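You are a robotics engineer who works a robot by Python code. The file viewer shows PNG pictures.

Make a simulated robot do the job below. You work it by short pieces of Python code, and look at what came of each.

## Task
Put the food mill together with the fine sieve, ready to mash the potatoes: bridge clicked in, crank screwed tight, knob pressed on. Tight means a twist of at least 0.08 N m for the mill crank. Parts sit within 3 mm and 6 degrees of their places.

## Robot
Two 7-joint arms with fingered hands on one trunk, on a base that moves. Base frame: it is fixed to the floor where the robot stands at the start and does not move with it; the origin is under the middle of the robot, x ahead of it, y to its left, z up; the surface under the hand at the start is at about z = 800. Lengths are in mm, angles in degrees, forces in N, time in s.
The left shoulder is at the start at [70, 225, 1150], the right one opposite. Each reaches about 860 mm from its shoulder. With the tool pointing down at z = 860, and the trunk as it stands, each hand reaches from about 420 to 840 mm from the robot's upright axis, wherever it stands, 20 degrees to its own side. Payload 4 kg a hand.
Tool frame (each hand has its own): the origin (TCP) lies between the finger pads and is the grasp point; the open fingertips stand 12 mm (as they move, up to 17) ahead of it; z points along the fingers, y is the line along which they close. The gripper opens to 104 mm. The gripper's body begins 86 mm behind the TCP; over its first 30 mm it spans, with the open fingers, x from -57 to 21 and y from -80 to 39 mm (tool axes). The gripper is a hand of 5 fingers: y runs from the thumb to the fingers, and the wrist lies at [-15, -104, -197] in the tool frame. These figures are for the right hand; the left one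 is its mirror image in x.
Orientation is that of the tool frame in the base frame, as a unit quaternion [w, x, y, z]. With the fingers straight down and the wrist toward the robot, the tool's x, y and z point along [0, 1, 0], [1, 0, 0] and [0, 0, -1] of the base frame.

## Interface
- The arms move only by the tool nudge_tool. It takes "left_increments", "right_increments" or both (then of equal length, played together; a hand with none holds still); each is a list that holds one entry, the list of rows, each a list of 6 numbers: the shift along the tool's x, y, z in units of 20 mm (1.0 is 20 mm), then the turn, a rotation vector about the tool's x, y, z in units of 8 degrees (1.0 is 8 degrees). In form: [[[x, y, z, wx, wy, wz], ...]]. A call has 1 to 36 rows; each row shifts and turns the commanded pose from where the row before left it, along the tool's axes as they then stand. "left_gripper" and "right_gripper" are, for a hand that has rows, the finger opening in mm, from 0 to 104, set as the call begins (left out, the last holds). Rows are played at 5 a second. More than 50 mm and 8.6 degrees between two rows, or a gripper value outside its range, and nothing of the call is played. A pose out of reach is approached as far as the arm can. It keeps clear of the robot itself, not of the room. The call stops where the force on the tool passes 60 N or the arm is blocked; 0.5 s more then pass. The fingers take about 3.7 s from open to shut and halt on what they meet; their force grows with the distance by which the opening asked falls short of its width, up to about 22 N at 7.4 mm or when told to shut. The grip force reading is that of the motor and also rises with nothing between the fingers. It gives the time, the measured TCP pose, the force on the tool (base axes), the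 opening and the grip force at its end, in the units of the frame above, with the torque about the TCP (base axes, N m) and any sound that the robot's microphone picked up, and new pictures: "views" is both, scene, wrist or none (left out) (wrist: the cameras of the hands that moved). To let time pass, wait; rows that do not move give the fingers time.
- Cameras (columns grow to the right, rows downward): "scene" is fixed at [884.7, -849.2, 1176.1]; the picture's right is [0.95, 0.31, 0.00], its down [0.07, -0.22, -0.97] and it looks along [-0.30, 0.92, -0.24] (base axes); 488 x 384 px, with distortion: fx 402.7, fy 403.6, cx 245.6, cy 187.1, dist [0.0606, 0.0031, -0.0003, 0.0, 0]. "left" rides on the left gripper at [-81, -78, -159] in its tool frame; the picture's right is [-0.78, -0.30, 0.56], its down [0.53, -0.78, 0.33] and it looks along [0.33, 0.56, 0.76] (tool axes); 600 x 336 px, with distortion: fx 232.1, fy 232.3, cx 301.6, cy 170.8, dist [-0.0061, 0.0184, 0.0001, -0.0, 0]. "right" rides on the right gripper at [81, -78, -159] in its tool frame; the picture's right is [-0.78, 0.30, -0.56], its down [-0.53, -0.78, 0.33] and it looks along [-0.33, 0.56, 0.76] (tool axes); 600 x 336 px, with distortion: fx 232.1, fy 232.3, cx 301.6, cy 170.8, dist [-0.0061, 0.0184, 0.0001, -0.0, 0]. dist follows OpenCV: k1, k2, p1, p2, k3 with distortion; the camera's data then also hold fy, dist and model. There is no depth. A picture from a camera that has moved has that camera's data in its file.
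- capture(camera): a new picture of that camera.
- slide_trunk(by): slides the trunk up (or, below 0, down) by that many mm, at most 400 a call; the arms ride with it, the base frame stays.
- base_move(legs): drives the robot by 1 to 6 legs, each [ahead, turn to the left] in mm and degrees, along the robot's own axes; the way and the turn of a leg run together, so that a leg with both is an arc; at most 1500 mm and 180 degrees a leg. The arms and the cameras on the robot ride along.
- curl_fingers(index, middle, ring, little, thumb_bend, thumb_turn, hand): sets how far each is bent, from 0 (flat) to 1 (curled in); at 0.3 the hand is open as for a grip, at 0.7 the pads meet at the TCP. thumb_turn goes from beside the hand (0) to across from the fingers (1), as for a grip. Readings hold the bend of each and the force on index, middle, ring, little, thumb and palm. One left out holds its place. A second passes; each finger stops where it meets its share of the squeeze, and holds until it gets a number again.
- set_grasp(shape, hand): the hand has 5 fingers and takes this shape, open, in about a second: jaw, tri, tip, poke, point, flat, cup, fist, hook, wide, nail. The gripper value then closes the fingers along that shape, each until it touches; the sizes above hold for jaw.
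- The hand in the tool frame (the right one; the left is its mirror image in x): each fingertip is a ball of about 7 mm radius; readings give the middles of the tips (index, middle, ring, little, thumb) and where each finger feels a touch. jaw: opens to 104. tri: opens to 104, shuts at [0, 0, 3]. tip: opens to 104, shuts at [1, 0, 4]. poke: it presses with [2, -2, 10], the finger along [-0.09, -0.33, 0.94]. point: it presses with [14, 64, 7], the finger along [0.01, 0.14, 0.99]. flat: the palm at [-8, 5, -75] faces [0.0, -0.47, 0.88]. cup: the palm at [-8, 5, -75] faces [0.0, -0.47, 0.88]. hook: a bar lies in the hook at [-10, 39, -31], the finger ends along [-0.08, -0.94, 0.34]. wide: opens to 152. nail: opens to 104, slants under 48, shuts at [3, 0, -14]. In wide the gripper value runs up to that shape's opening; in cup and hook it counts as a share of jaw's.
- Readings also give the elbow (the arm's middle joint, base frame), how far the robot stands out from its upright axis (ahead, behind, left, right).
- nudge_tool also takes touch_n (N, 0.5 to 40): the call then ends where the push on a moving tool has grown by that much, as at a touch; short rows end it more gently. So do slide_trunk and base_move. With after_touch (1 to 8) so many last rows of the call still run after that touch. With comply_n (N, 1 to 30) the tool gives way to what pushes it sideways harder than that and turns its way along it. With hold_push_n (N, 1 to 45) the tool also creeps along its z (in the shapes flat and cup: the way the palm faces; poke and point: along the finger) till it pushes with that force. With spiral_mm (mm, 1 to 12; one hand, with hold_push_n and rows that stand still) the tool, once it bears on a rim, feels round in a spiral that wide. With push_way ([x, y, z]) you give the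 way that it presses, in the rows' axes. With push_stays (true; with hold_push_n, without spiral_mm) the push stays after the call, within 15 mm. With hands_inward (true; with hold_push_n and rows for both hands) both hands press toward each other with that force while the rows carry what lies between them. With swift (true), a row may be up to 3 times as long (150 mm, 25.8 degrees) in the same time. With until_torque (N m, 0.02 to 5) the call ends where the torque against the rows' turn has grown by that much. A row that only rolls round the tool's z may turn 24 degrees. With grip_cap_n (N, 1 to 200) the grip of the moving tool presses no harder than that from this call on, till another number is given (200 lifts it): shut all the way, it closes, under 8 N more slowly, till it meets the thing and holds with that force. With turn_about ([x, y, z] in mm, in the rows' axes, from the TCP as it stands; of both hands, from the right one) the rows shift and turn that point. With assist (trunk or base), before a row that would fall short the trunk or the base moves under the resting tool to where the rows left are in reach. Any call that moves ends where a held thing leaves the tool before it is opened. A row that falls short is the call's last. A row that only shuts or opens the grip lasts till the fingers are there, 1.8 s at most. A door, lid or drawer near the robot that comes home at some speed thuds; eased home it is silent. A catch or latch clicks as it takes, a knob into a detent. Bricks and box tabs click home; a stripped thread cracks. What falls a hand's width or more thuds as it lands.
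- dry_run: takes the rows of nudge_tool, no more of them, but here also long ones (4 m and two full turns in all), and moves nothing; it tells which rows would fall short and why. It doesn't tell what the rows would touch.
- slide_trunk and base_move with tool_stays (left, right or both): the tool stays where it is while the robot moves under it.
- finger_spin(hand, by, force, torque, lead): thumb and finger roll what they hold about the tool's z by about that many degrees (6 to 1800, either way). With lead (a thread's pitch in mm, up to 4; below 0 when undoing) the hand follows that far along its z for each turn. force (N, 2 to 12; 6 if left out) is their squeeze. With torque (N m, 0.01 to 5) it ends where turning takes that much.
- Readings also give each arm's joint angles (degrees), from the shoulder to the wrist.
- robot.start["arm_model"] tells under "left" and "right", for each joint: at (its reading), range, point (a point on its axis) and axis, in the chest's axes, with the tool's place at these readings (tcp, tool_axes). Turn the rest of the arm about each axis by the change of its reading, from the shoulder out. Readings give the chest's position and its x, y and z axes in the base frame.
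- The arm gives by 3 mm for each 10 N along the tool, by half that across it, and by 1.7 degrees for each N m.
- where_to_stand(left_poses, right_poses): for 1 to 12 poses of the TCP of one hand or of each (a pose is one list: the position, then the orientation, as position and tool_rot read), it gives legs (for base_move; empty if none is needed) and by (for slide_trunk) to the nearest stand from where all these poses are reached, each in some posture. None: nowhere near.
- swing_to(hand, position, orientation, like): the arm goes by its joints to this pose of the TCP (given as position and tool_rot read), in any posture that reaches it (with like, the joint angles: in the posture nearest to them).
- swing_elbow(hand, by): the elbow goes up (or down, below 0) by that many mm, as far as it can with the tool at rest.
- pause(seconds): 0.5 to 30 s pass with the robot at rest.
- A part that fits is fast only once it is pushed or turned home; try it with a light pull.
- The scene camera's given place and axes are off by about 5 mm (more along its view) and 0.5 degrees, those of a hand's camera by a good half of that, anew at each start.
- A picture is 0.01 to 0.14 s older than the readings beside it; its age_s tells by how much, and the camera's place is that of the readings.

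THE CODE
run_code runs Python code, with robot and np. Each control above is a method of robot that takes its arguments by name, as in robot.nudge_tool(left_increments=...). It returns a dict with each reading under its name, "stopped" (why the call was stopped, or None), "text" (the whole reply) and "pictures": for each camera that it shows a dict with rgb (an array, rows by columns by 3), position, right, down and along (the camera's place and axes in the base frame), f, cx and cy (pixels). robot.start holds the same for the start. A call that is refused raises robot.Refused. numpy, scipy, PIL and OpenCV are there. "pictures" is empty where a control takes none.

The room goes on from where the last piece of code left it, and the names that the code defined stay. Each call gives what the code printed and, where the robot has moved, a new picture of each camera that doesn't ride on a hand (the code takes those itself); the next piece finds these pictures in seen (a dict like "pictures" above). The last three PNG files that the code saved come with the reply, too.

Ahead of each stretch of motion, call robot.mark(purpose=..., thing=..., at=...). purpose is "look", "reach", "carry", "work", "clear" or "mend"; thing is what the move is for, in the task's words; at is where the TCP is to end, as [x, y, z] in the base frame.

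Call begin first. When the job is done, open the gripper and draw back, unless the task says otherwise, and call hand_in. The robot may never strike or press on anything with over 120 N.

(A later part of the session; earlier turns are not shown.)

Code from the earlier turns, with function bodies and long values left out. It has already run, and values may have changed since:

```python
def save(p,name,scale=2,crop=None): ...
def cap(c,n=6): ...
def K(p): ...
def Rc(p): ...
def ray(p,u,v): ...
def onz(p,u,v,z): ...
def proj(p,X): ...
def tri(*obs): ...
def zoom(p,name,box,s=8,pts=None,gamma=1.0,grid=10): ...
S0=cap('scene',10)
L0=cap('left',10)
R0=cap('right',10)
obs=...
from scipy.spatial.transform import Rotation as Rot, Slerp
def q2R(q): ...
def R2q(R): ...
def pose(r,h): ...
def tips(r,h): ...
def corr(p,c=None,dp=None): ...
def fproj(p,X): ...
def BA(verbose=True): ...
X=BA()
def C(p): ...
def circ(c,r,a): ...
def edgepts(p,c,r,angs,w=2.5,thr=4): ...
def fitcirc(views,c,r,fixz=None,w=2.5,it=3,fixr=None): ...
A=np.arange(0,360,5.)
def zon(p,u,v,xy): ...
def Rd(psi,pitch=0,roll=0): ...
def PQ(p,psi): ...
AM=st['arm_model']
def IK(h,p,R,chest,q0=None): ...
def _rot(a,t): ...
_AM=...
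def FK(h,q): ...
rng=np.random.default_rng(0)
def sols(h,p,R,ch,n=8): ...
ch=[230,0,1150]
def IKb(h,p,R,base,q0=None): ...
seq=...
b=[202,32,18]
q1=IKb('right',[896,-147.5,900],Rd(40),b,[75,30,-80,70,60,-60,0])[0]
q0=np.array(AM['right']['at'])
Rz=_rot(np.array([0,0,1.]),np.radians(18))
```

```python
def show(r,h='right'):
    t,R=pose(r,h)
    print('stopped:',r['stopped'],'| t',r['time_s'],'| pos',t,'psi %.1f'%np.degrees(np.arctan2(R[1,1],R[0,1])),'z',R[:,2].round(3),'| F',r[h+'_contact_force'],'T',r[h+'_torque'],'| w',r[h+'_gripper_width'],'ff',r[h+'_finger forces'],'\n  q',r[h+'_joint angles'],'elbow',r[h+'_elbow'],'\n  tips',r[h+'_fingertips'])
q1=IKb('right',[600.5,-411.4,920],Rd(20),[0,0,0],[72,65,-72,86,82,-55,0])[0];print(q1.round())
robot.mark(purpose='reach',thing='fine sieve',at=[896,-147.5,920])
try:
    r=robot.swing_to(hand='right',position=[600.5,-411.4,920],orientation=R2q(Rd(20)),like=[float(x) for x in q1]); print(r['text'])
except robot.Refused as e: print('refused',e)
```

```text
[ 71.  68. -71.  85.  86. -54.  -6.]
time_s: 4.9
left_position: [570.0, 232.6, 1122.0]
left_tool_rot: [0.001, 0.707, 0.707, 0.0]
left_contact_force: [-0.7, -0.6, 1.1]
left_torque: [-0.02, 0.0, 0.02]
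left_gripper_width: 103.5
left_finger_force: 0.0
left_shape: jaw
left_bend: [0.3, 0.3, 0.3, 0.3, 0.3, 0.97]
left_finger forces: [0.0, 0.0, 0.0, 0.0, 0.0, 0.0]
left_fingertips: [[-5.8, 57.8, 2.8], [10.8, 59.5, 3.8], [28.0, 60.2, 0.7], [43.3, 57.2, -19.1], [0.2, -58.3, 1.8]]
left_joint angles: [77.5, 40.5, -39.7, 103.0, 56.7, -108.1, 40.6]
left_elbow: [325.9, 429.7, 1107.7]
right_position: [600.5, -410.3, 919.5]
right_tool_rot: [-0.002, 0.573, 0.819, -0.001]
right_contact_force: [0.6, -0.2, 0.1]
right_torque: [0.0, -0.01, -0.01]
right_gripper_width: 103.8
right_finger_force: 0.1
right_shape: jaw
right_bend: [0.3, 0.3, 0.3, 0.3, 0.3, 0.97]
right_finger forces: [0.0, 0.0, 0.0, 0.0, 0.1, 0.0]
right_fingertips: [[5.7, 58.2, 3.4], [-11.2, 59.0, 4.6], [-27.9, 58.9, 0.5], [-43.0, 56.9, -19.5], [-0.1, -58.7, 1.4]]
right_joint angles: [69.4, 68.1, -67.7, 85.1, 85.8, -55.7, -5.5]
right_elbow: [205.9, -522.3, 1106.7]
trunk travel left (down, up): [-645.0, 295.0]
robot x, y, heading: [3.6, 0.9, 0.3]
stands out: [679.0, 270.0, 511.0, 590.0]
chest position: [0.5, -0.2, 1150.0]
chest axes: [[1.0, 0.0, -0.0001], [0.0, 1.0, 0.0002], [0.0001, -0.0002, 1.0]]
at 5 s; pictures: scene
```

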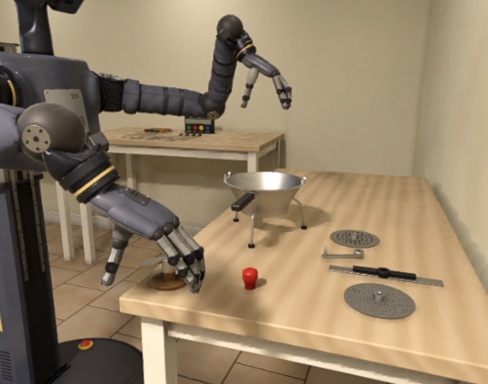

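```python
def cap(c,n=6):
    ims=[];ps=[]
    for i in range(n):
        p=robot.capture(camera=c)['pictures'][c]; ims.append(np.asarray(p['rgb']).astype(float));ps.append(p['position'])
    p=dict(p); p['rgb']=np.mean(ims,0); p['cam']=c; p['position']=np.mean(ps,0); return p
r1=r;R1=cap('right');S1=cap('scene')
r=robot.base_move(legs=[[195,20]],tool_stays='left');print(r['text'])
r=robot.set_grasp(shape='tri',hand='right');show(r)
r2=r;R2=cap('right');L2=cap('left');S2=cap('scene')
save(R1,'a.png',2.5);save(R2,'b.png',2.5);save(L2,'c.png',2.5)
```

```text
time_s: 9.6
left_position: [566.9, 235.6, 1122.0]
left_tool_rot: [0.0, 0.704, 0.711, 0.003]
left_contact_force: [0.3, -0.5, 1.0]
left_torque: [-0.01, -0.01, 0.01]
left_gripper_width: 103.5
left_finger_force: 0.1
left_shape: jaw
left_bend: [0.3, 0.3, 0.3, 0.3, 0.3, 0.97]
left_finger forces: [0.0, 0.0, 0.0, 0.1, 0.0, 0.0]
left_fingertips: [[-5.8, 57.8, 2.8], [10.8, 59.5, 3.8], [28.0, 60.2, 0.7], [43.3, 57.2, -19.1], [0.2, -58.3, 1.8]]
left_joint angles: [83.4, 24.6, -46.4, 125.2, 69.1, -115.7, 62.8]
left_elbow: [421.1, 489.7, 1130.9]
right_position: [895.7, -141.8, 919.6]
right_tool_rot: [-0.003, 0.419, 0.908, 0.001]
right_contact_force: [0.5, -0.4, 1.3]
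right_torque: [0.0, 0.0, -0.01]
right_gripper_width: 103.8
right_finger_force: 0.0
right_shape: jaw
right_bend: [0.3, 0.3, 0.3, 0.3, 0.3, 0.97]
right_finger forces: [0.1, 0.0, 0.1, 0.0, 0.0, 0.1]
right_fingertips: [[5.7, 58.2, 3.4], [-11.2, 59.0, 4.6], [-27.9, 58.9, 0.5], [-43.0, 56.9, -19.5], [-0.1, -58.7, 1.4]]
right_joint angles: [68.7, 68.0, -67.1, 85.0, 85.7, -55.6, -5.9]
right_elbow: [564.7, -386.4, 1109.2]
trunk travel left (down, up): [-647.0, 293.0]
robot x, y, heading: [191.6, 33.9, 20.4]
stands out: [679.0, 270.0, 424.0, 590.0]
chest position: [188.9, 32.4, 1152.5]
chest axes: [[0.937, 0.3493, -0.0001], [-0.3493, 0.937, 0.0004], [0.0002, -0.0003, 1.0]]
stopped: None | t 10.5 | pos [ 895.4 -141.8  919.4] psi 40.5 z [-0.005  0.003 -1.   ] | F [0.3, -0.3, -0.2] T [0.01, -0.01, 0.01] | w 102.3 ff [0.1, 0.0, 0.1, 0.1, 0.0, 0.1] 
  q [68.7, 68.0, -67.2, 85.0, 85.6, -55.6, -5.9] elbow [564.7, -386.4, 1109.2] 
  tips [[7.6, 58.8, 2.9], [-8.2, 58.8, 4.1], [-24.9, -7.1, -53.7], [-37.1, -8.7, -56.1], [-0.1, -58.7, 1.4]]
at 11 s; pictures: scene, a.png, b.png, c.png
```

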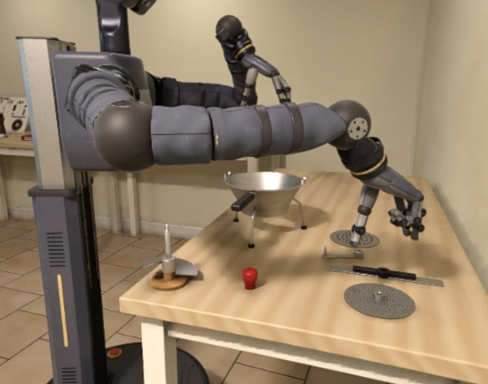

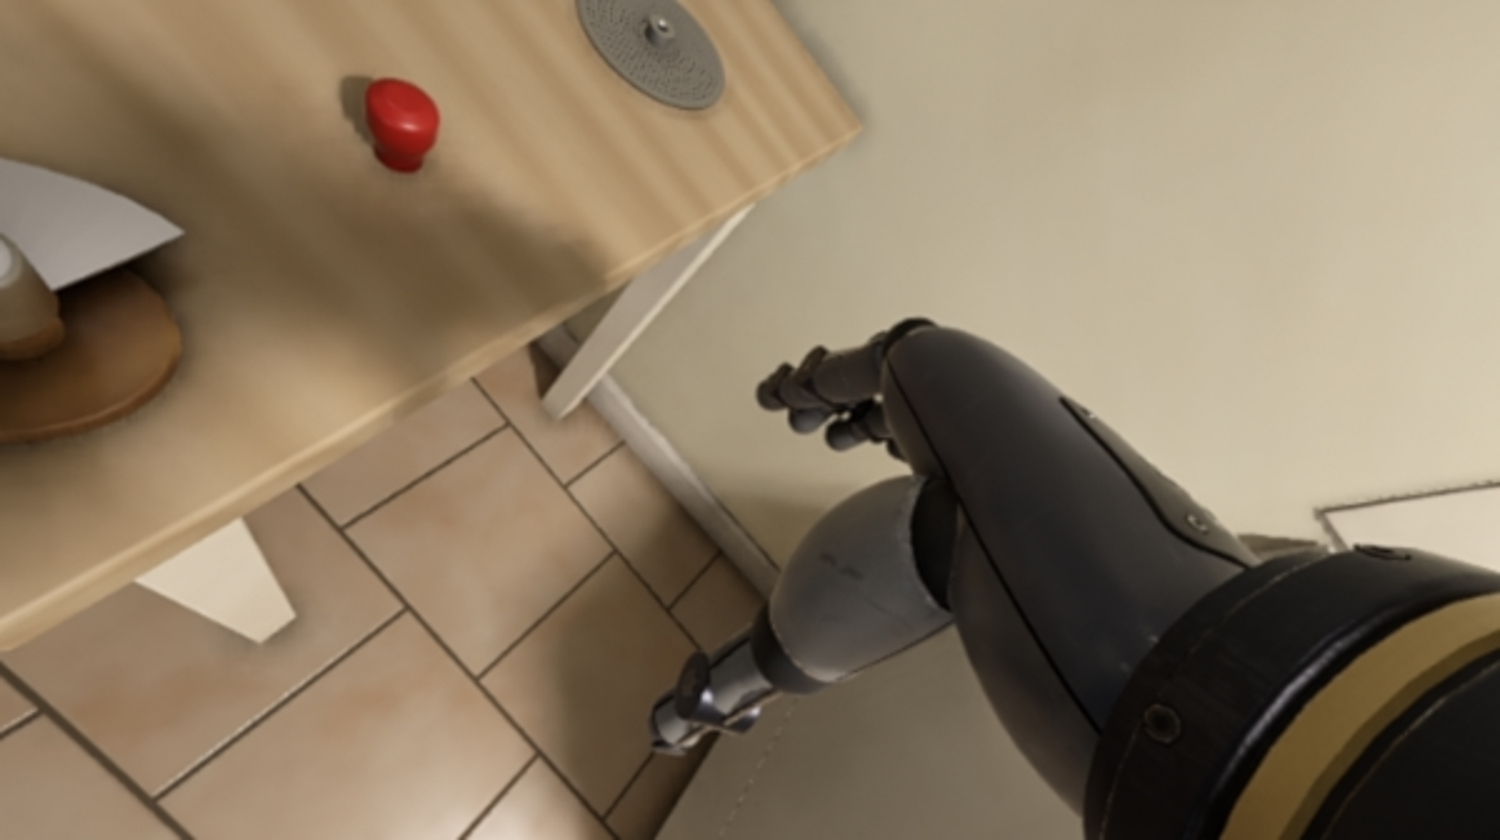

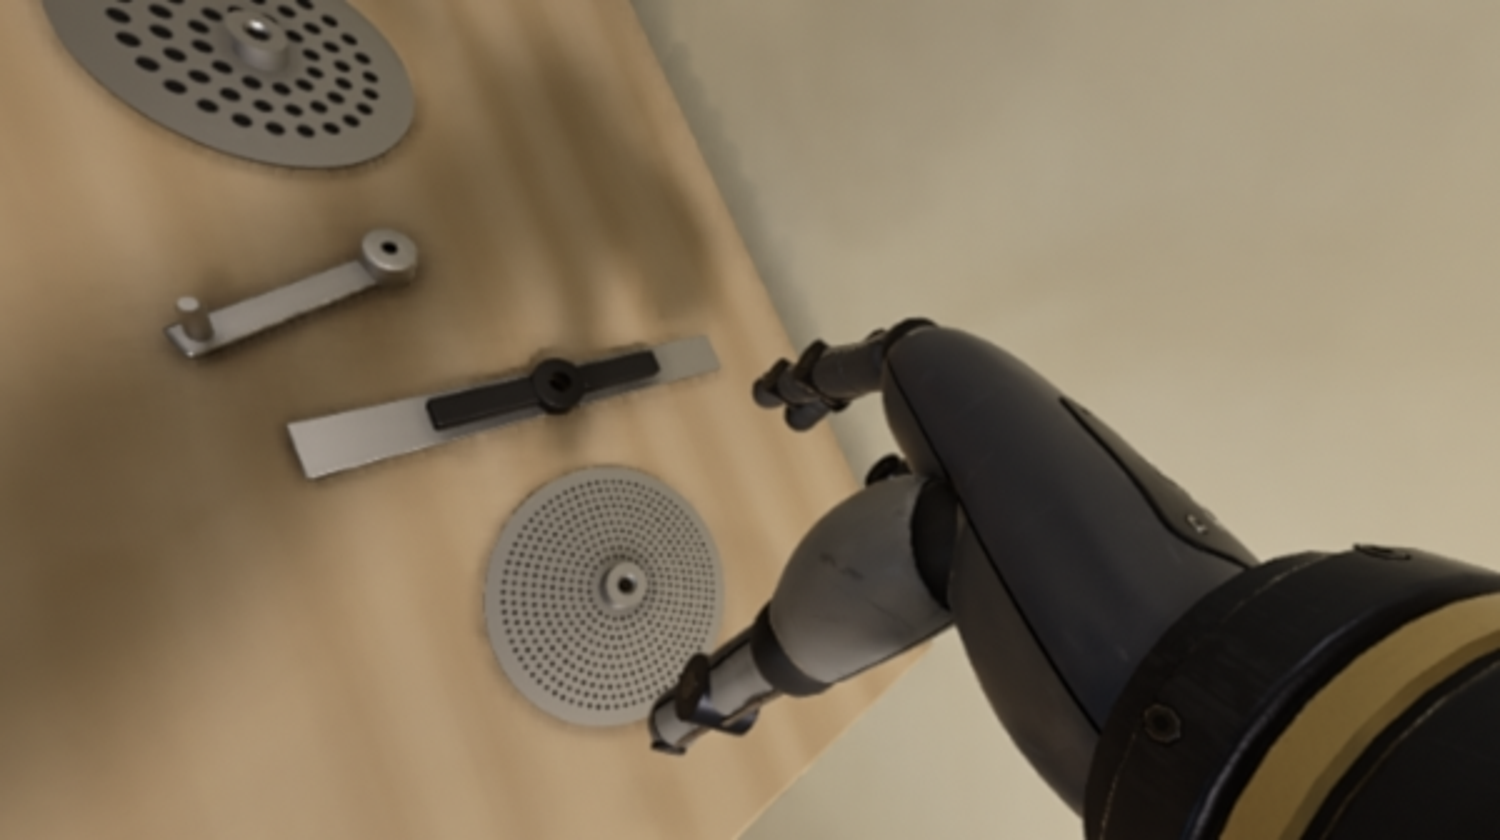

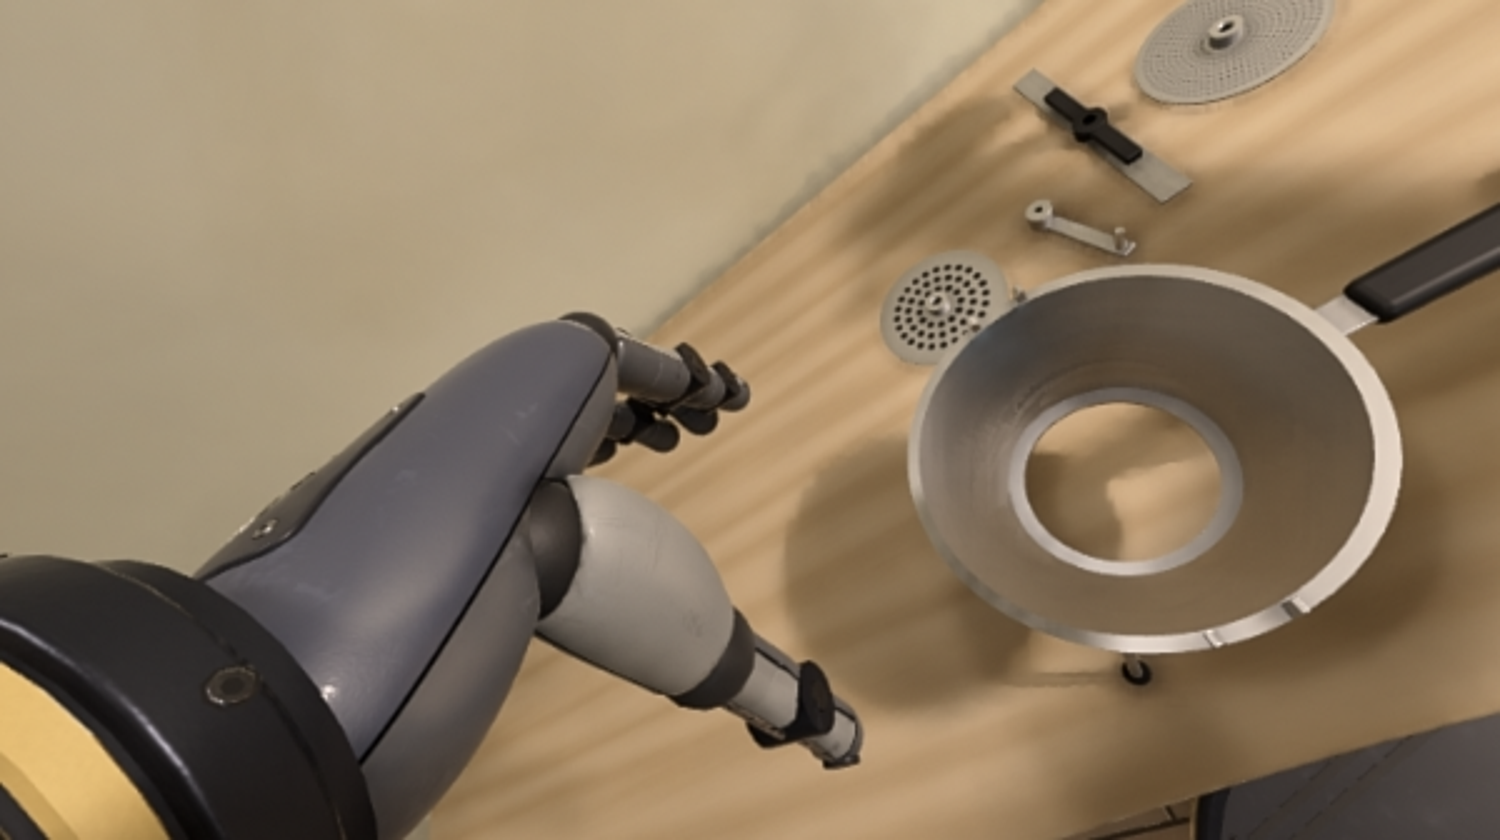

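```python
pts=proj(C(R2),np.array(list(X.values())))
zoom(R2,'a.png',(190,125,300,260),8,pts,gamma=.7)
zoom(R2,'b.png',(55,0,175,200),6,pts,gamma=.8)
zoom(R1,'c.png',(50,0,290,110),5,proj(C(R1),np.array(list(X.values()))),gamma=.8)
for k in ['fine','bridge','crank','coarse','pin','b_n-','b_n+','b_f-','b_f+']: print(k,proj(C(R2),X[k]).round(1))
for rr,p in ((r1,R1),(r2,R2)):
    t,R=pose(rr,'right'); print(R.T@(p['position']-t), (Rc(p)@R).round(3))
```

```text
fine [[249.4 232.9]]
bridge [[222.6 151.3]]
crank [[154.   97.5]]
coarse [[101.2   9.6]]
pin [[ 70.7 118.9]]
b_n- [[121.3 191. ]]
b_n+ [[113.  169.2]]
b_f- [[287.5 146.1]]
b_f+ [[281.4 132.9]]
[  79.39108793  -76.95961295 -159.92961931] [[-0.778  0.294 -0.556]
 [-0.532 -0.778  0.334]
 [-0.334  0.555  0.762]]
[  79.258843    -77.98805641 -159.37502585] [[-0.775  0.296 -0.558]
 [-0.536 -0.777  0.331]
 [-0.335  0.556  0.761]]
at 11 s; pictures: a.png, b.png, c.png
```

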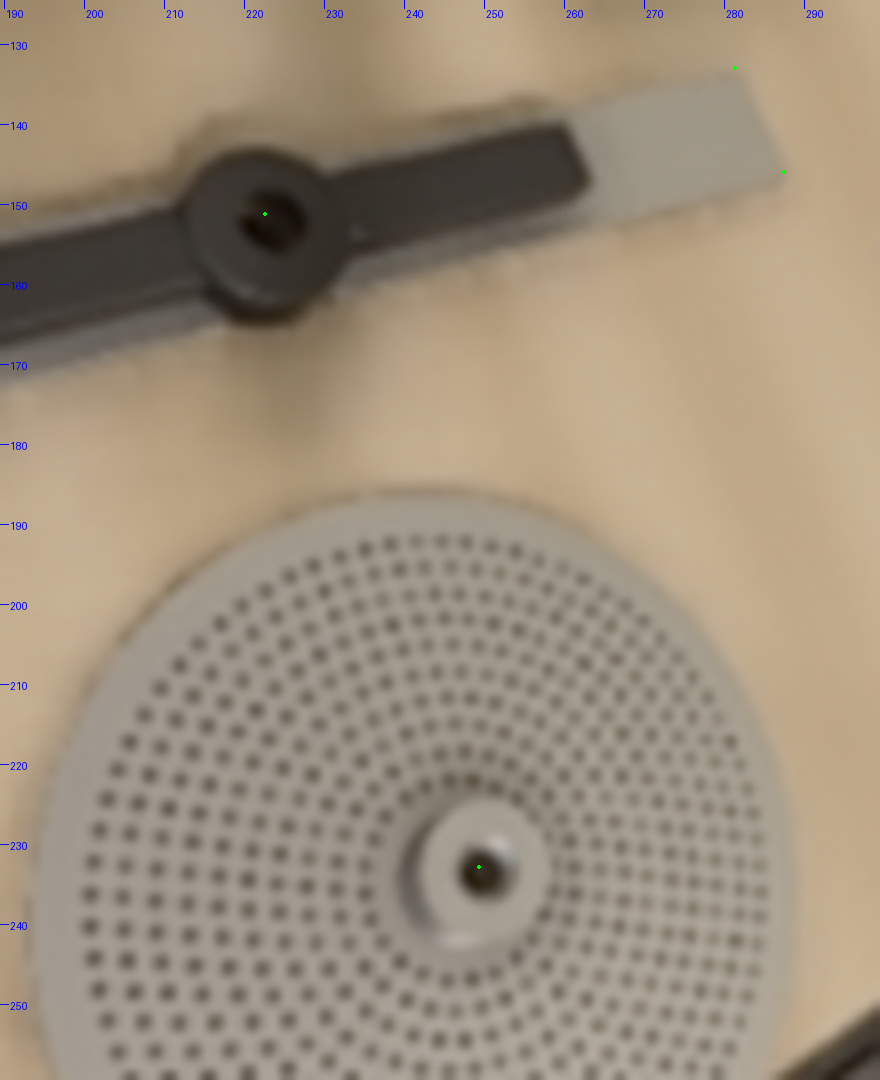

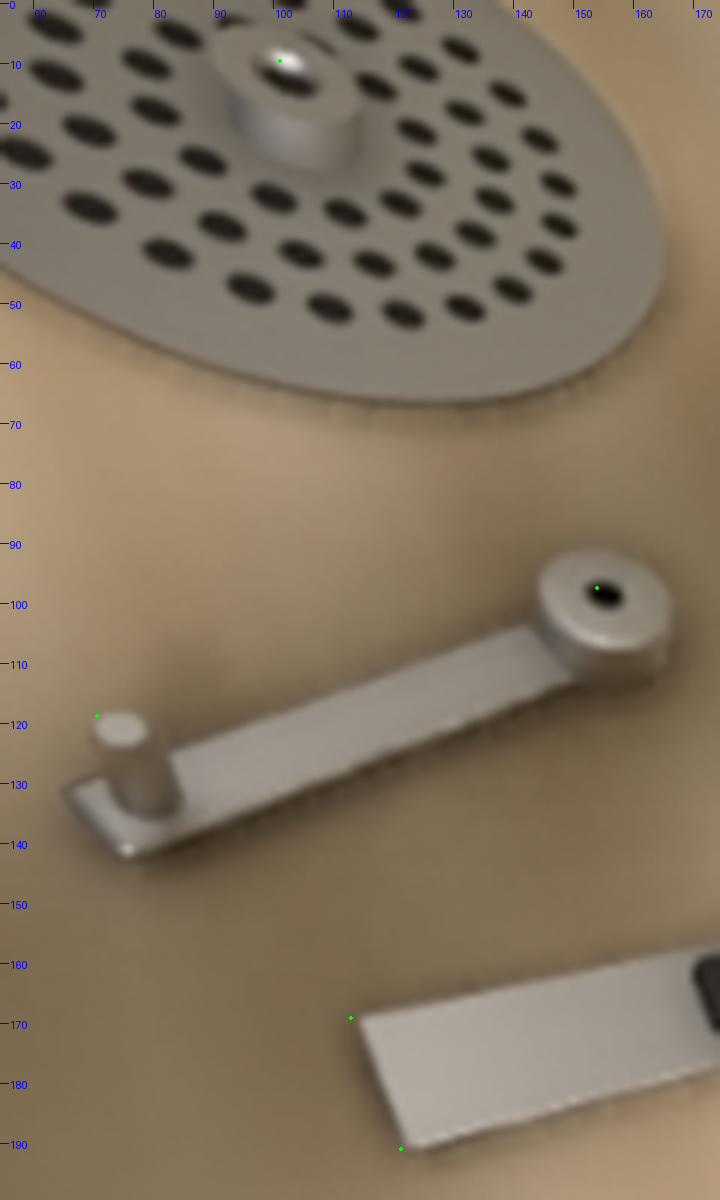

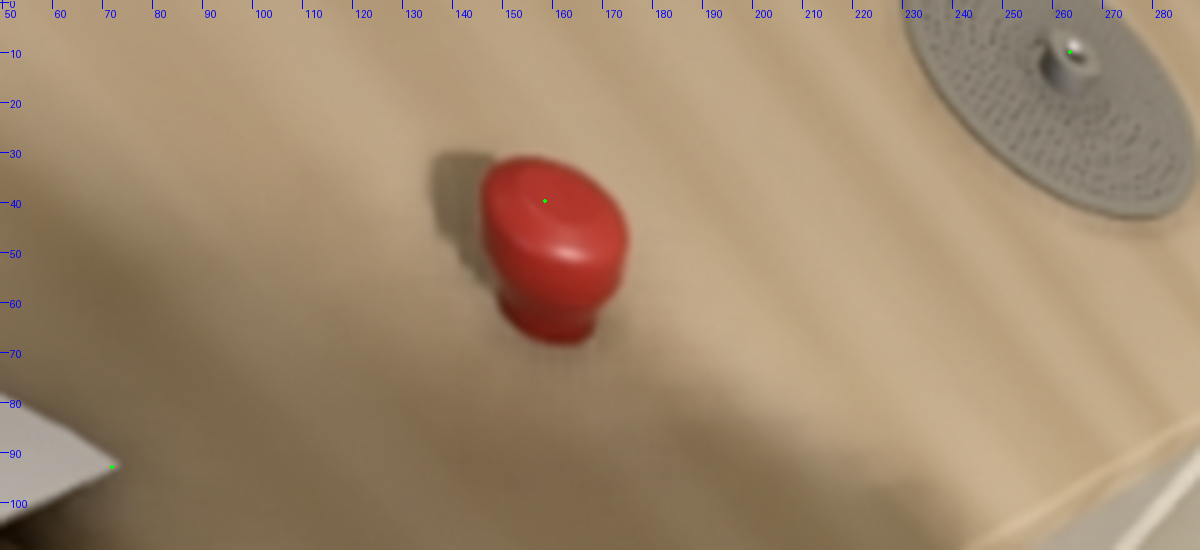

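```python
for k,u in {'fine':(250.2,233),'bridge':(223.4,152),'crank':(155.3,98.5),'coarse':(102.4,11.3),'pin':(74.7,121),'b_n-':(123,191.3),'b_n+':(114.2,169.2),'b_f-':(288,146.7),'b_f+':(281.8,133.3)}.items(): obs[k].append((R2,*u))
obs['fine'].append((R1,264.6,10.2));obs['knobtop'].append((R1,160.3,39.5));obs['blade1'].append((R1,73.8,92.3))
fixed=[('b_n-',2,801.7,.7)]
X=BA()
print(fitcirc([(R2,A)],[*X['fine'][:2],801.5],60,fixz=801.5))
print('rim in',fitcirc([(L0,A),(R0,A),(L2,A)],[603.3,120.5,938],98))
print('rim in L2',fitcirc([(L2,A)],[603.3,120.5,938],98,fixz=938.3))
def rows_to(t,R,way):
    rows=[]
    for p,Rn in way:
        d=R.T@(np.array(p)-t)/20; w=np.degrees(Rot.from_matrix(R.T@Rn).as_rotvec())/8
        rows.append([float(x) for x in (*d,*w)]); t=np.array(p);R=Rn
    return rows
def path(t,R,vias,R1,step=35,astep=7.5,blend=30,n=None):
    # polyline with rounded corners, eased ends, turning on the way
    P_=[np.array(t,float)]+[np.array(v,float) for v in vias];pts=[P_[0]]
    for i in range(1,len(P_)-1):
        a=P_[i-1]-P_[i];b=P_[i+1]-P_[i];la=np.linalg.norm(a);lb=np.linalg.norm(b)
        A_=P_[i]+a/la*min(blend,la/2);B_=P_[i]+b/lb*min(blend,lb/2)
        for s in np.linspace(0,1,9): pts.append((1-s)**2*A_+2*s*(1-s)*P_[i]+s*s*B_)
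    pts.append(P_[-1]);pts=np.array(pts);L=np.r_[0,np.cumsum(np.linalg.norm(np.diff(pts,axis=0),axis=1)+1e-9)]
    rv=Rot.from_matrix(R.T@R1).as_rotvec();ang=np.degrees(np.linalg.norm(rv))
    if n is None: n=int(max(2,np.ceil(1.25*max(L[-1]/step,ang/astep))))
    u=np.arange(1,n+1)/n;s=.5*u+.5*(3*u*u-2*u**3)
    return [(np.array([np.interp(x*L[-1],L,pts[:,k]) for k in range(3)]),R@Rot.from_rotvec(rv*x).as_matrix()) for x in s]
def go(vias,psi=None,grip=None,h='right',step=35,blend=30,n=None,R1=None,dry=False,hold=0,**kw):
    global r
    t,R=pose(r,h)
    if R1 is None: R1=R if psi is None else Rd(psi)
    rows=rows_to(t,R,path(t,R,vias,R1,step=step,blend=blend,n=n))+[[0.]*6]*hold
    a={h+'_increments':[rows]}
    if dry: print(len(rows),robot.dry_run(**a)['text']);return
    if grip is not None: a[h+'_gripper']=grip
    r=robot.nudge_tool(**a,**kw);show(r,h);return r
def rel(rows,grip=None,h='right',**kw):
    global r
    a={h+'_increments':[[[float(x)/20 for x in w[:3]]+[float(x)/8 for x in (list(w[3:])+[0,0,0])[:3]] for w in rows]]}
    if grip is not None: a[h+'_gripper']=grip
    r=robot.nudge_tool(**a,**kw);show(r,h);return r
f=X['fine']
robot.mark(purpose='reach',thing='fine sieve',at=[f[0],f[1],815])
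go([[f[0],f[1],822]],40,grip=38,n=10)
r3=r;R3=cap('right');zoom(R3,'a.png',(190,120,380,300),5,proj(C(R3),[f]),gamma=.7)
```

```text
scene [-2.53  0.63  2.43  0.61  0.36  0.2 ] [2.2  2.12 1.92 0.14 0.14 0.11]
left [ 2.31  0.05  3.58 -0.04 -0.   -0.14] [1.15 1.01 1.75 0.14 0.16 0.13]
right [-0.25  1.43 -1.9   0.09 -0.28 -0.08] [0.93 0.84 1.02 0.11 0.12 0.1 ]
fine [ 896.7 -147.8  813.8] [1.  0.9 0.8] [0.1, 0.1, 0.2, 0.1, 0.4]
bridge [903.9 -42.8 813.1] [1.1 0.9 0.9] [0.1, 0.1, 0.1, 0.1]
crank [851.5  34.3 815.9] [1.  0.9 0.9] [0.2, 0.2, 0.1, 0.1]
coarse [834.9 146.7 813.7] [1.  1.  0.8] [0.1, 0.2, 0.4, 0.3]
b_n- [797.2 -57.7 801.5] [1.  0.8 0.6] [0.2, 0.4, 1.0, 0.1]
b_n+ [796.6 -33.8 801.5] [1.  0.8 0.8] [0.4, 0.1, 0.7, 0.2]
b_f- [1012.6  -51.9  801.2] [1.2 1.  0.8] [0.4, 0.2, 0.4, 0.1]
b_f+ [1011.7  -28.4  801.6] [1.2 1.  0.8] [0.1, 0.1, 0.2, 0.1]
pin [781.3   8.5 825.5] [1.1 1.3 1.8] [0.6, 0.4, 0.2]
shafttop [ 508.7 -209.8  920. ] [0.9 0.9 1. ] [0.1, 0.1]
knobtop [ 664.3 -179.3  835.9] [1.4 1.5 1.7] [0.2, 0.5, 0.2]
foot [606.3   8.3 803.8] [1.7 1.7 2.2] [0.4, 0.2]
foot2 [505.6 176.  803.8] [1.6 1.8 2.2] [0.4, 0.2]
blade1 [ 564.  -200.5  818.7] [0.9 1.  0.9] [0.3, 0.1, 0.1]
lug_f+ [704.9 137.7 949.5] [1.4 1.2 1.3] [0.3, 0.7, 0.7]
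lug_f- [705.4 106.5 949.5] [1.4 1.1 1.3] [0.5, 0.8, 0.7]
lug_n- [502.6 102.4 949.6] [1.3 1.3 1.3] [0.6, 0.1]
lug_n+ [502.  135.3 949.6] [1.3 1.3 1.3] [0.3, 0.1]
cost 20.49098861612361 179 84
(array([ 897.64, -147.18,  801.5 ,   61.03]), 0.66, 66)
rim in (array([603.36, 120.66, 939.23,  98.17]), 0.66, 176)
rim in L2 (array([602.89, 119.61, 938.3 ,  98.23]), 0.09, 71)
stopped: None | t 12.9 | pos [ 898.3 -148.2  821.6] psi 39.9 z [ 0.004  0.003 -1.   ] | F [-0.1, 0.4, -0.2] T [0.02, 0.01, 0.01] | w 39.3 ff [0.1, 0.1, 0.0, 0.1, 0.1, 0.1] 
  q [58.3, 65.3, -68.7, 79.8, 84.7, -43.1, -9.6] elbow [563.8, -378.2, 1077.0] 
  tips [[9.3, 26.2, 4.8], [-8.9, 25.7, 3.3], [-25.1, -7.7, -54.3], [-36.5, -8.3, -61.3], [-0.1, -26.9, 2.8]]
at 13 s; pictures: scene, a.png
```

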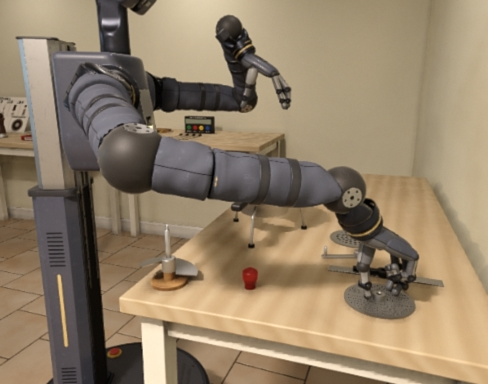

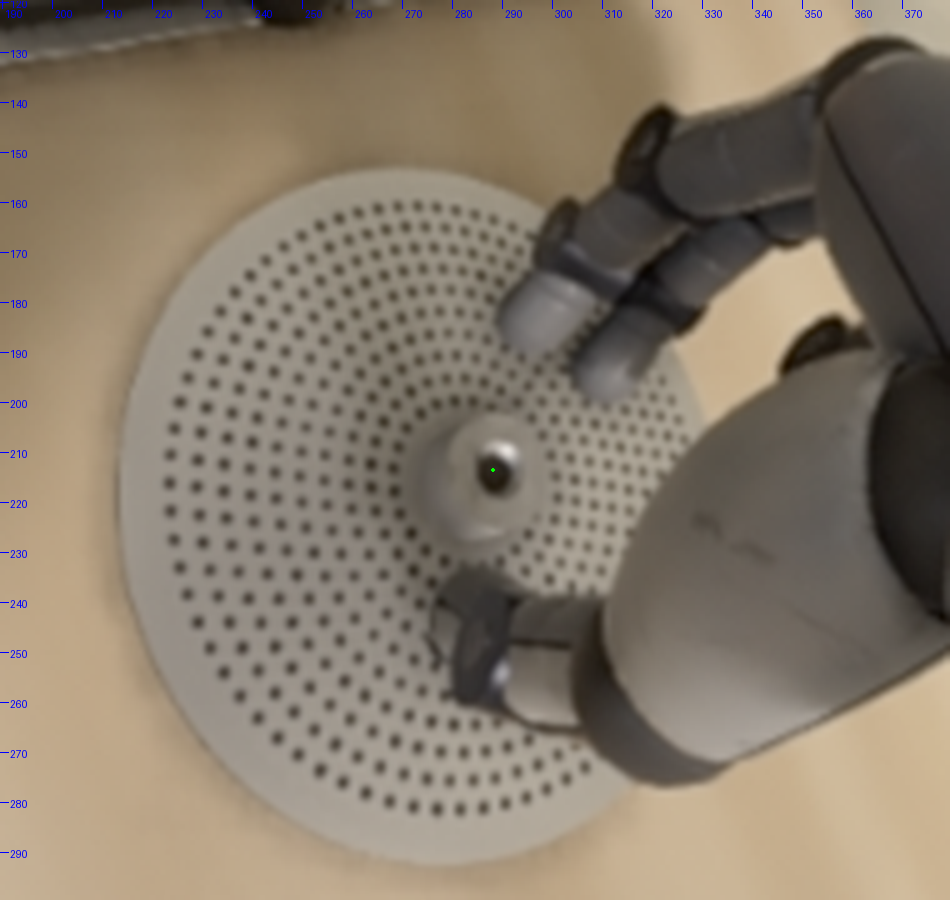

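```python
obs['fine'].append((R3,289,213.2))
go([[896.0,-148.4,813.8]],None,n=3,touch_n=2.5)
rel([[0,0,0]]*5,grip=8)
print(r['text'])
r4=r;R4=cap('right');zoom(R4,'a.png',(190,120,380,300),5,proj(C(R4),[f]),gamma=.7)
```

```text
stopped: None | t 13.9 | pos [ 895.4 -149.   814.4] psi 39.9 z [ 0.004  0.003 -1.   ] | F [-0.1, -0.1, 0.8] T [-0.01, 0.03, -0.03] | w 39.4 ff [0.1, 0.1, 0.0, 0.0, 0.6, 0.0] 
  q [57.4, 65.5, -68.9, 80.3, 84.2, -42.1, -9.2] elbow [562.2, -382.3, 1075.5] 
  tips [[9.3, 26.2, 4.8], [-8.9, 25.7, 3.3], [-25.1, -7.7, -54.3], [-36.5, -8.3, -61.3], [-0.1, -26.9, 2.8]]
stopped: None | t 15.9 | pos [ 895.7 -149.   814.6] psi 39.9 z [ 0.004  0.005 -1.   ] | F [0.0, 0.5, 0.2] T [0.01, 0.03, -0.02] | w 12.1 ff [5.6, 6.6, 0.0, 0.0, 10.8, 0.0] 
  q [57.4, 65.5, -68.9, 80.3, 84.2, -42.0, -9.1] elbow [562.2, -382.3, 1075.5] 
  tips [[8.8, 12.6, 3.9], [-9.1, 10.3, 3.2], [-25.6, -5.6, -64.9], [-37.3, -6.0, -70.8], [0.4, -13.7, 3.0]]
time_s: 15.9
left_position: [567.0, 235.8, 1121.9]
left_tool_rot: [0.0, 0.704, 0.711, 0.003]
left_contact_force: [0.5, -0.4, -0.4]
left_mean force: [-0.09, 0.0, 0.03]
left_torque: [0.03, 0.02, 0.0]
left_gripper_width: 103.5
left_finger_force: 0.0
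left_shape: jaw
left_bend: [0.3, 0.3, 0.3, 0.3, 0.3, 0.97]
left_finger forces: [0.0, 0.0, 0.0, 0.1, 0.0, 0.0]
left_fingertips: [[-5.8, 57.8, 2.8], [10.8, 59.5, 3.8], [28.0, 60.2, 0.7], [43.3, 57.2, -19.1], [0.2, -58.3, 1.8]]
left_joint angles: [83.4, 24.6, -46.4, 125.2, 69.1, -115.7, 62.9]
left_elbow: [421.1, 489.7, 1130.9]
right_position: [895.7, -149.0, 814.6]
right_tool_rot: [0.001, 0.423, 0.906, 0.003]
right_contact_force: [0.0, 0.5, 0.2]
right_mean force: [0.13, 0.17, 0.72]
right_torque: [0.01, 0.03, -0.02]
right_gripper_width: 12.1
right_finger_force: 12.4
right_shape: tri
right_bend: [0.67, 0.67, 1.0, 1.0, 0.64, 1.0]
right_finger forces: [5.6, 6.6, 0.0, 0.0, 10.8, 0.0]
right_fingertips: [[8.8, 12.6, 3.9], [-9.1, 10.3, 3.2], [-25.6, -5.6, -64.9], [-37.3, -6.0, -70.8], [0.4, -13.7, 3.0]]
right_touch: [[6.8, 7.7, 3.9], [-5.1, 8.4, 4.6], -, -, [0.0, -8.2, 3.0]]
right_joint angles: [57.4, 65.5, -68.9, 80.3, 84.2, -42.0, -9.1]
right_elbow: [562.2, -382.3, 1075.5]
right joints allow a turn about the tool's z of: [170.0, -70.0]
trunk travel left (down, up): [-647.0, 293.0]
robot x, y, heading: [191.6, 33.9, 20.4]
stands out: [652.0, 270.0, 425.0, 585.0]
chest position: [188.9, 32.7, 1152.5]
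chest axes: [[0.9372, 0.3487, -0.0001], [-0.3487, 0.9372, 0.0001], [0.0001, 0.0, 1.0]]
at 16 s; pictures: scene, a.png
```

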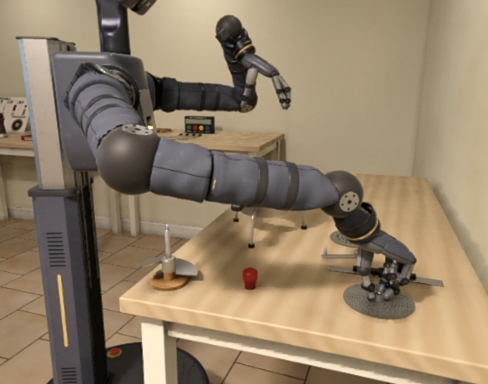

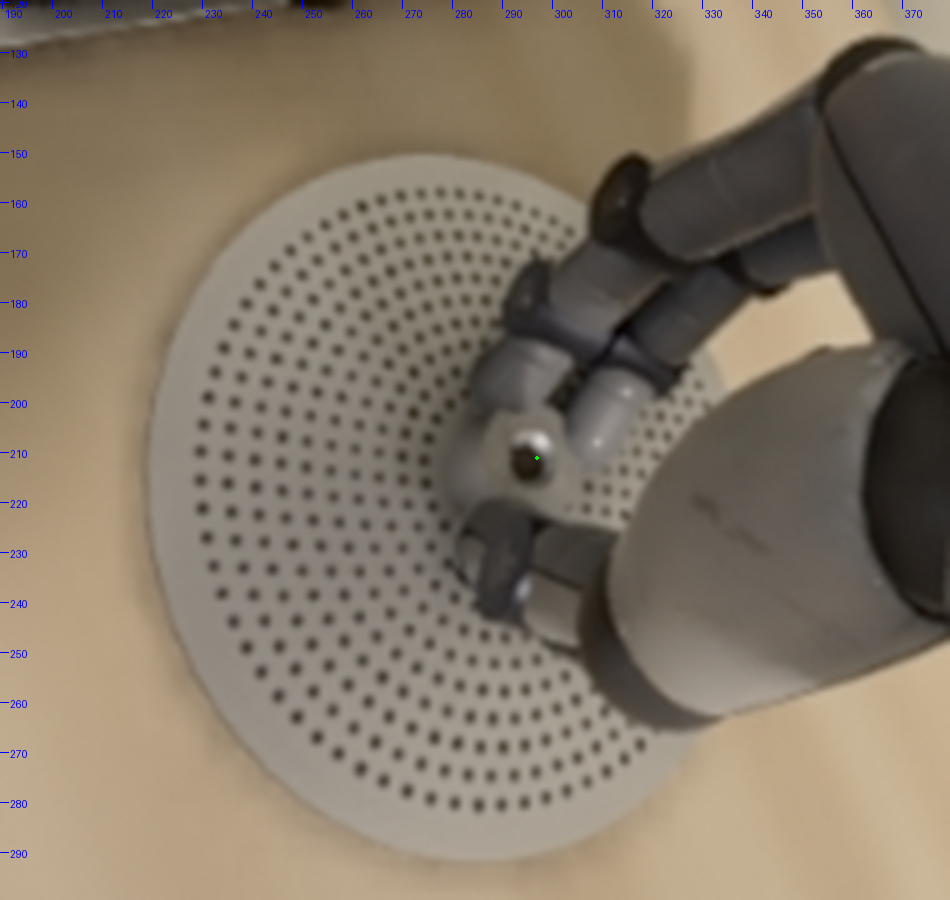

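```python
B=np.array([603.5,120.7])
robot.mark(purpose='carry',thing='fine sieve',at=[B[0],B[1],875])
v=[[895.7,-149,880],[770,-30,995],[B[0],B[1],1000],[B[0],B[1],925]]
go(v,75,dry=True,blend=45)
go(v,75,blend=45)
r5=r;R5=cap('right');L5=cap('left');save(R5,'a.png',2.5);zoom(L5,'b.png',(350,70,600,285),5)
```

```text
20 every row is in reach
right fingertips at the last pose, as now bent (base frame): [[598.0, 135.0, 920.0], [615.0, 129.0, 921.0], [626.0, 109.0, 989.0], [637.0, 106.0, 994.0], [600.0, 108.0, 921.0]]
stopped: None | t 20.3 | pos [602.9 121.3 922.6] psi 75.1 z [-0.003 -0.006 -1.   ] | F [0.9, 0.7, -0.4] T [0.0, 0.01, -0.01] | w 12.1 ff [4.9, 5.0, 0.0, 0.0, 9.7, 0.1] 
  q [69.9, 47.0, -74.4, 129.6, 63.7, -66.1, 27.7] elbow [627.8, -289.5, 1076.5] 
  tips [[8.8, 12.6, 3.9], [-9.5, 12.1, 3.6], [-24.7, -4.5, -65.3], [-37.3, -6.0, -70.8], [0.4, -13.7, 3.0]]
at 20 s; pictures: scene, a.png, b.png
```

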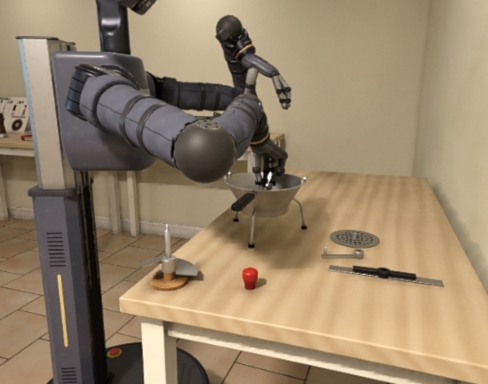

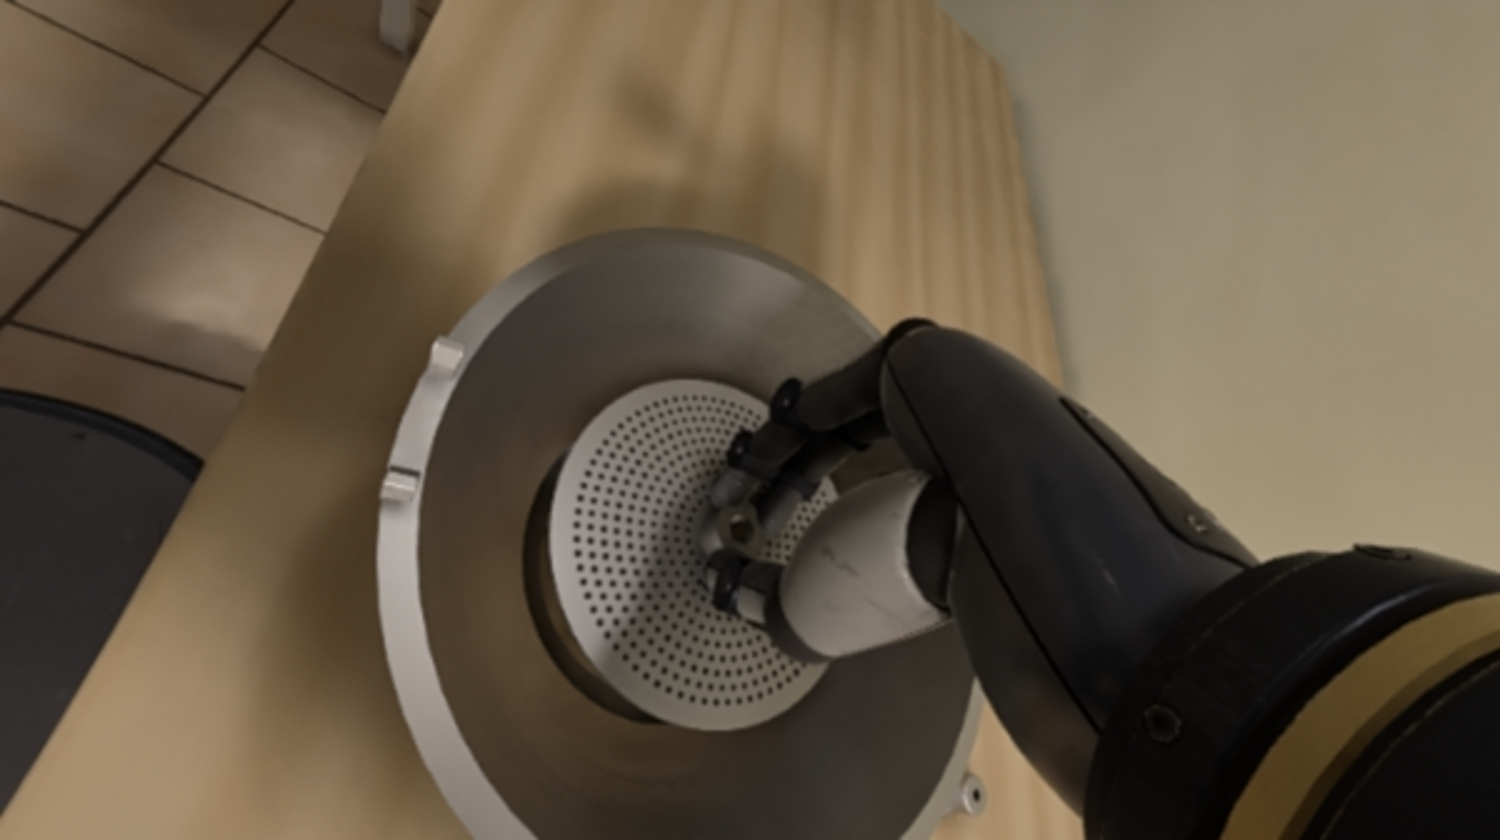

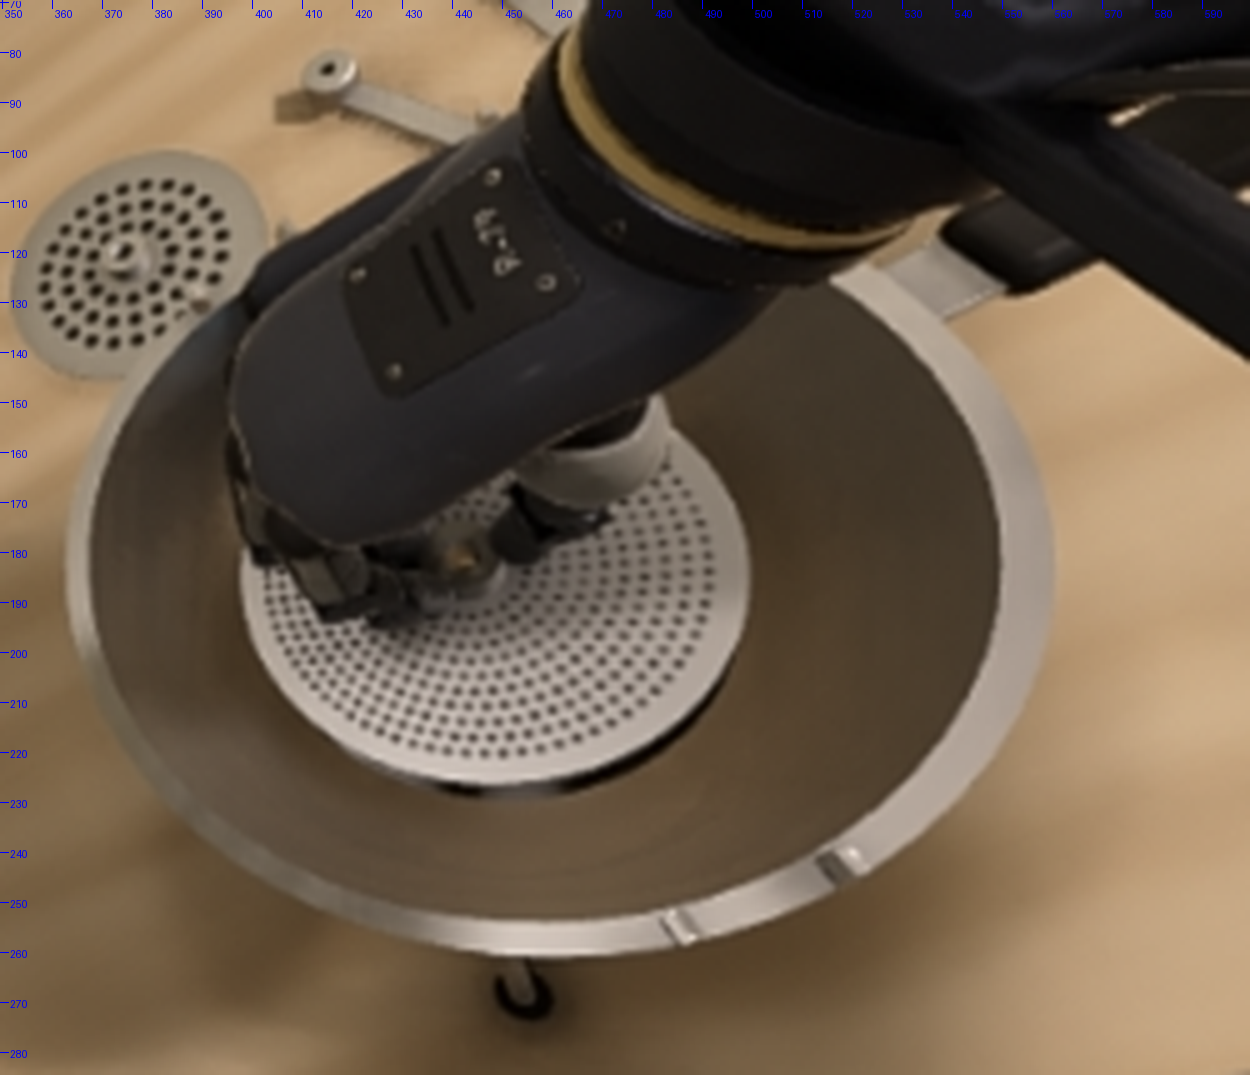

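```python
print('L rim',fitcirc([(L5,np.arange(20,265,4.))],[603,120,938.3],98.3,fixz=938.3))
print('L sieve',fitcirc([(L5,np.arange(70,270,4.))],[603,120,909.5],60.3,fixz=909.5))
print('R rim',fitcirc([(R5,np.arange(70,235,4.))],[603,120,938.3],98.3,fixz=938.3))
print('R rim',fitcirc([(R5,np.arange(70,235,4.))],[603,120,938.3],98.3,fixr=98.3))
print('R sieve',fitcirc([(R5,np.arange(80,300,4.))],[603,120,909.5],60.3,fixz=909.5))
print('R3 sieve',fitcirc([(R3,np.arange(60,270,4.))],[896,-147,801.5],60.3,fixz=801.5))
zoom(R5,'a.png',(135,120,215,220),10,gamma=1.2)
```

```text
L rim (array([602.86, 119.49, 938.3 ,  98.21]), 0.08, 62)
L sieve (array([601.45, 119.72, 909.5 ,  60.67]), 0.12, 50)
R rim (array([607.8 , 120.55, 938.3 ,  99.97]), 0.14, 21)
R rim (array([606.05, 119.41, 940.94,  98.3 ]), 0.14, 21)
R sieve (array([604.88, 120.88, 909.5 ,  60.26]), 0.28, 55)
R3 sieve (array([ 899.1 , -148.52,  801.5 ,   60.91]), 0.08, 53)
at 20 s; pictures: a.png
```

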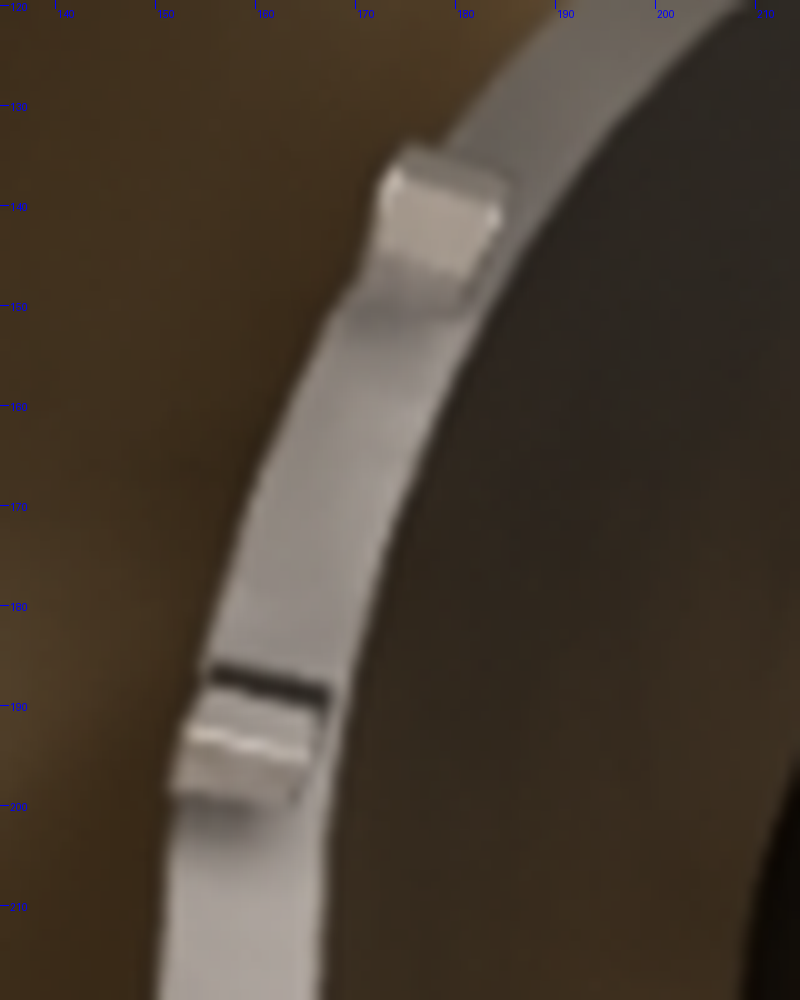

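```python
t,R=pose(r,'right')
go([[t[0]+1.4,t[1]-.5,905],[t[0]+1.4,t[1]-.5,868]],75,n=16,touch_n=3)
r6=r;R6=cap('right');L6=cap('left');zoom(R6,'a.png',(190,120,380,310),5,gamma=.7);zoom(L6,'b.png',(350,70,600,285),5)
print([l for l in r['text'].split('\n') if not l.startswith(('left','right_'))])
```

```text
stopped: stopped in row 12 (right hand): the force on the tool changed by as much as was asked; the commanded pose now lies on the row's line, as far along as the tool got | t 23.2 | pos [603.8 119.7 886.1] psi 75.1 z [-0.001 -0.006 -1.   ] | F [-1.2, 1.2, -0.3] T [0.02, -0.05, -0.01] | w 12.0 ff [6.8, 6.0, 0.1, 0.0, 10.5, 0.1] 
  q [65.3, 47.3, -76.6, 128.3, 58.3, -62.7, 26.7] elbow [620.4, -291.6, 1054.6] 
  tips [[8.8, 12.6, 3.9], [-9.5, 12.1, 3.6], [-24.7, -4.5, -65.3], [-37.3, -6.0, -70.8], [1.0, -13.8, 2.6]]
['time_s: 23.2', "right joints allow a turn about the tool's z of: [130.0, -150.0]", 'trunk travel left (down, up): [-647.0, 293.0]', 'robot x, y, heading: [191.6, 33.9, 20.4]', 'stands out: [501.0, 270.0, 425.0, 524.0]', 'chest position: [189.7, 34.0, 1152.6]', 'chest axes: [[0.9372, 0.3488, 0.0], [-0.3488, 0.9372, -0.0002], [-0.0001, 0.0002, 1.0]]', "stopped in row 12 (right hand): the force on the tool changed by as much as was asked; the commanded pose now lies on the row's line, as far along as the tool got"]
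at 23 s; pictures: scene, a.png, b.png
```

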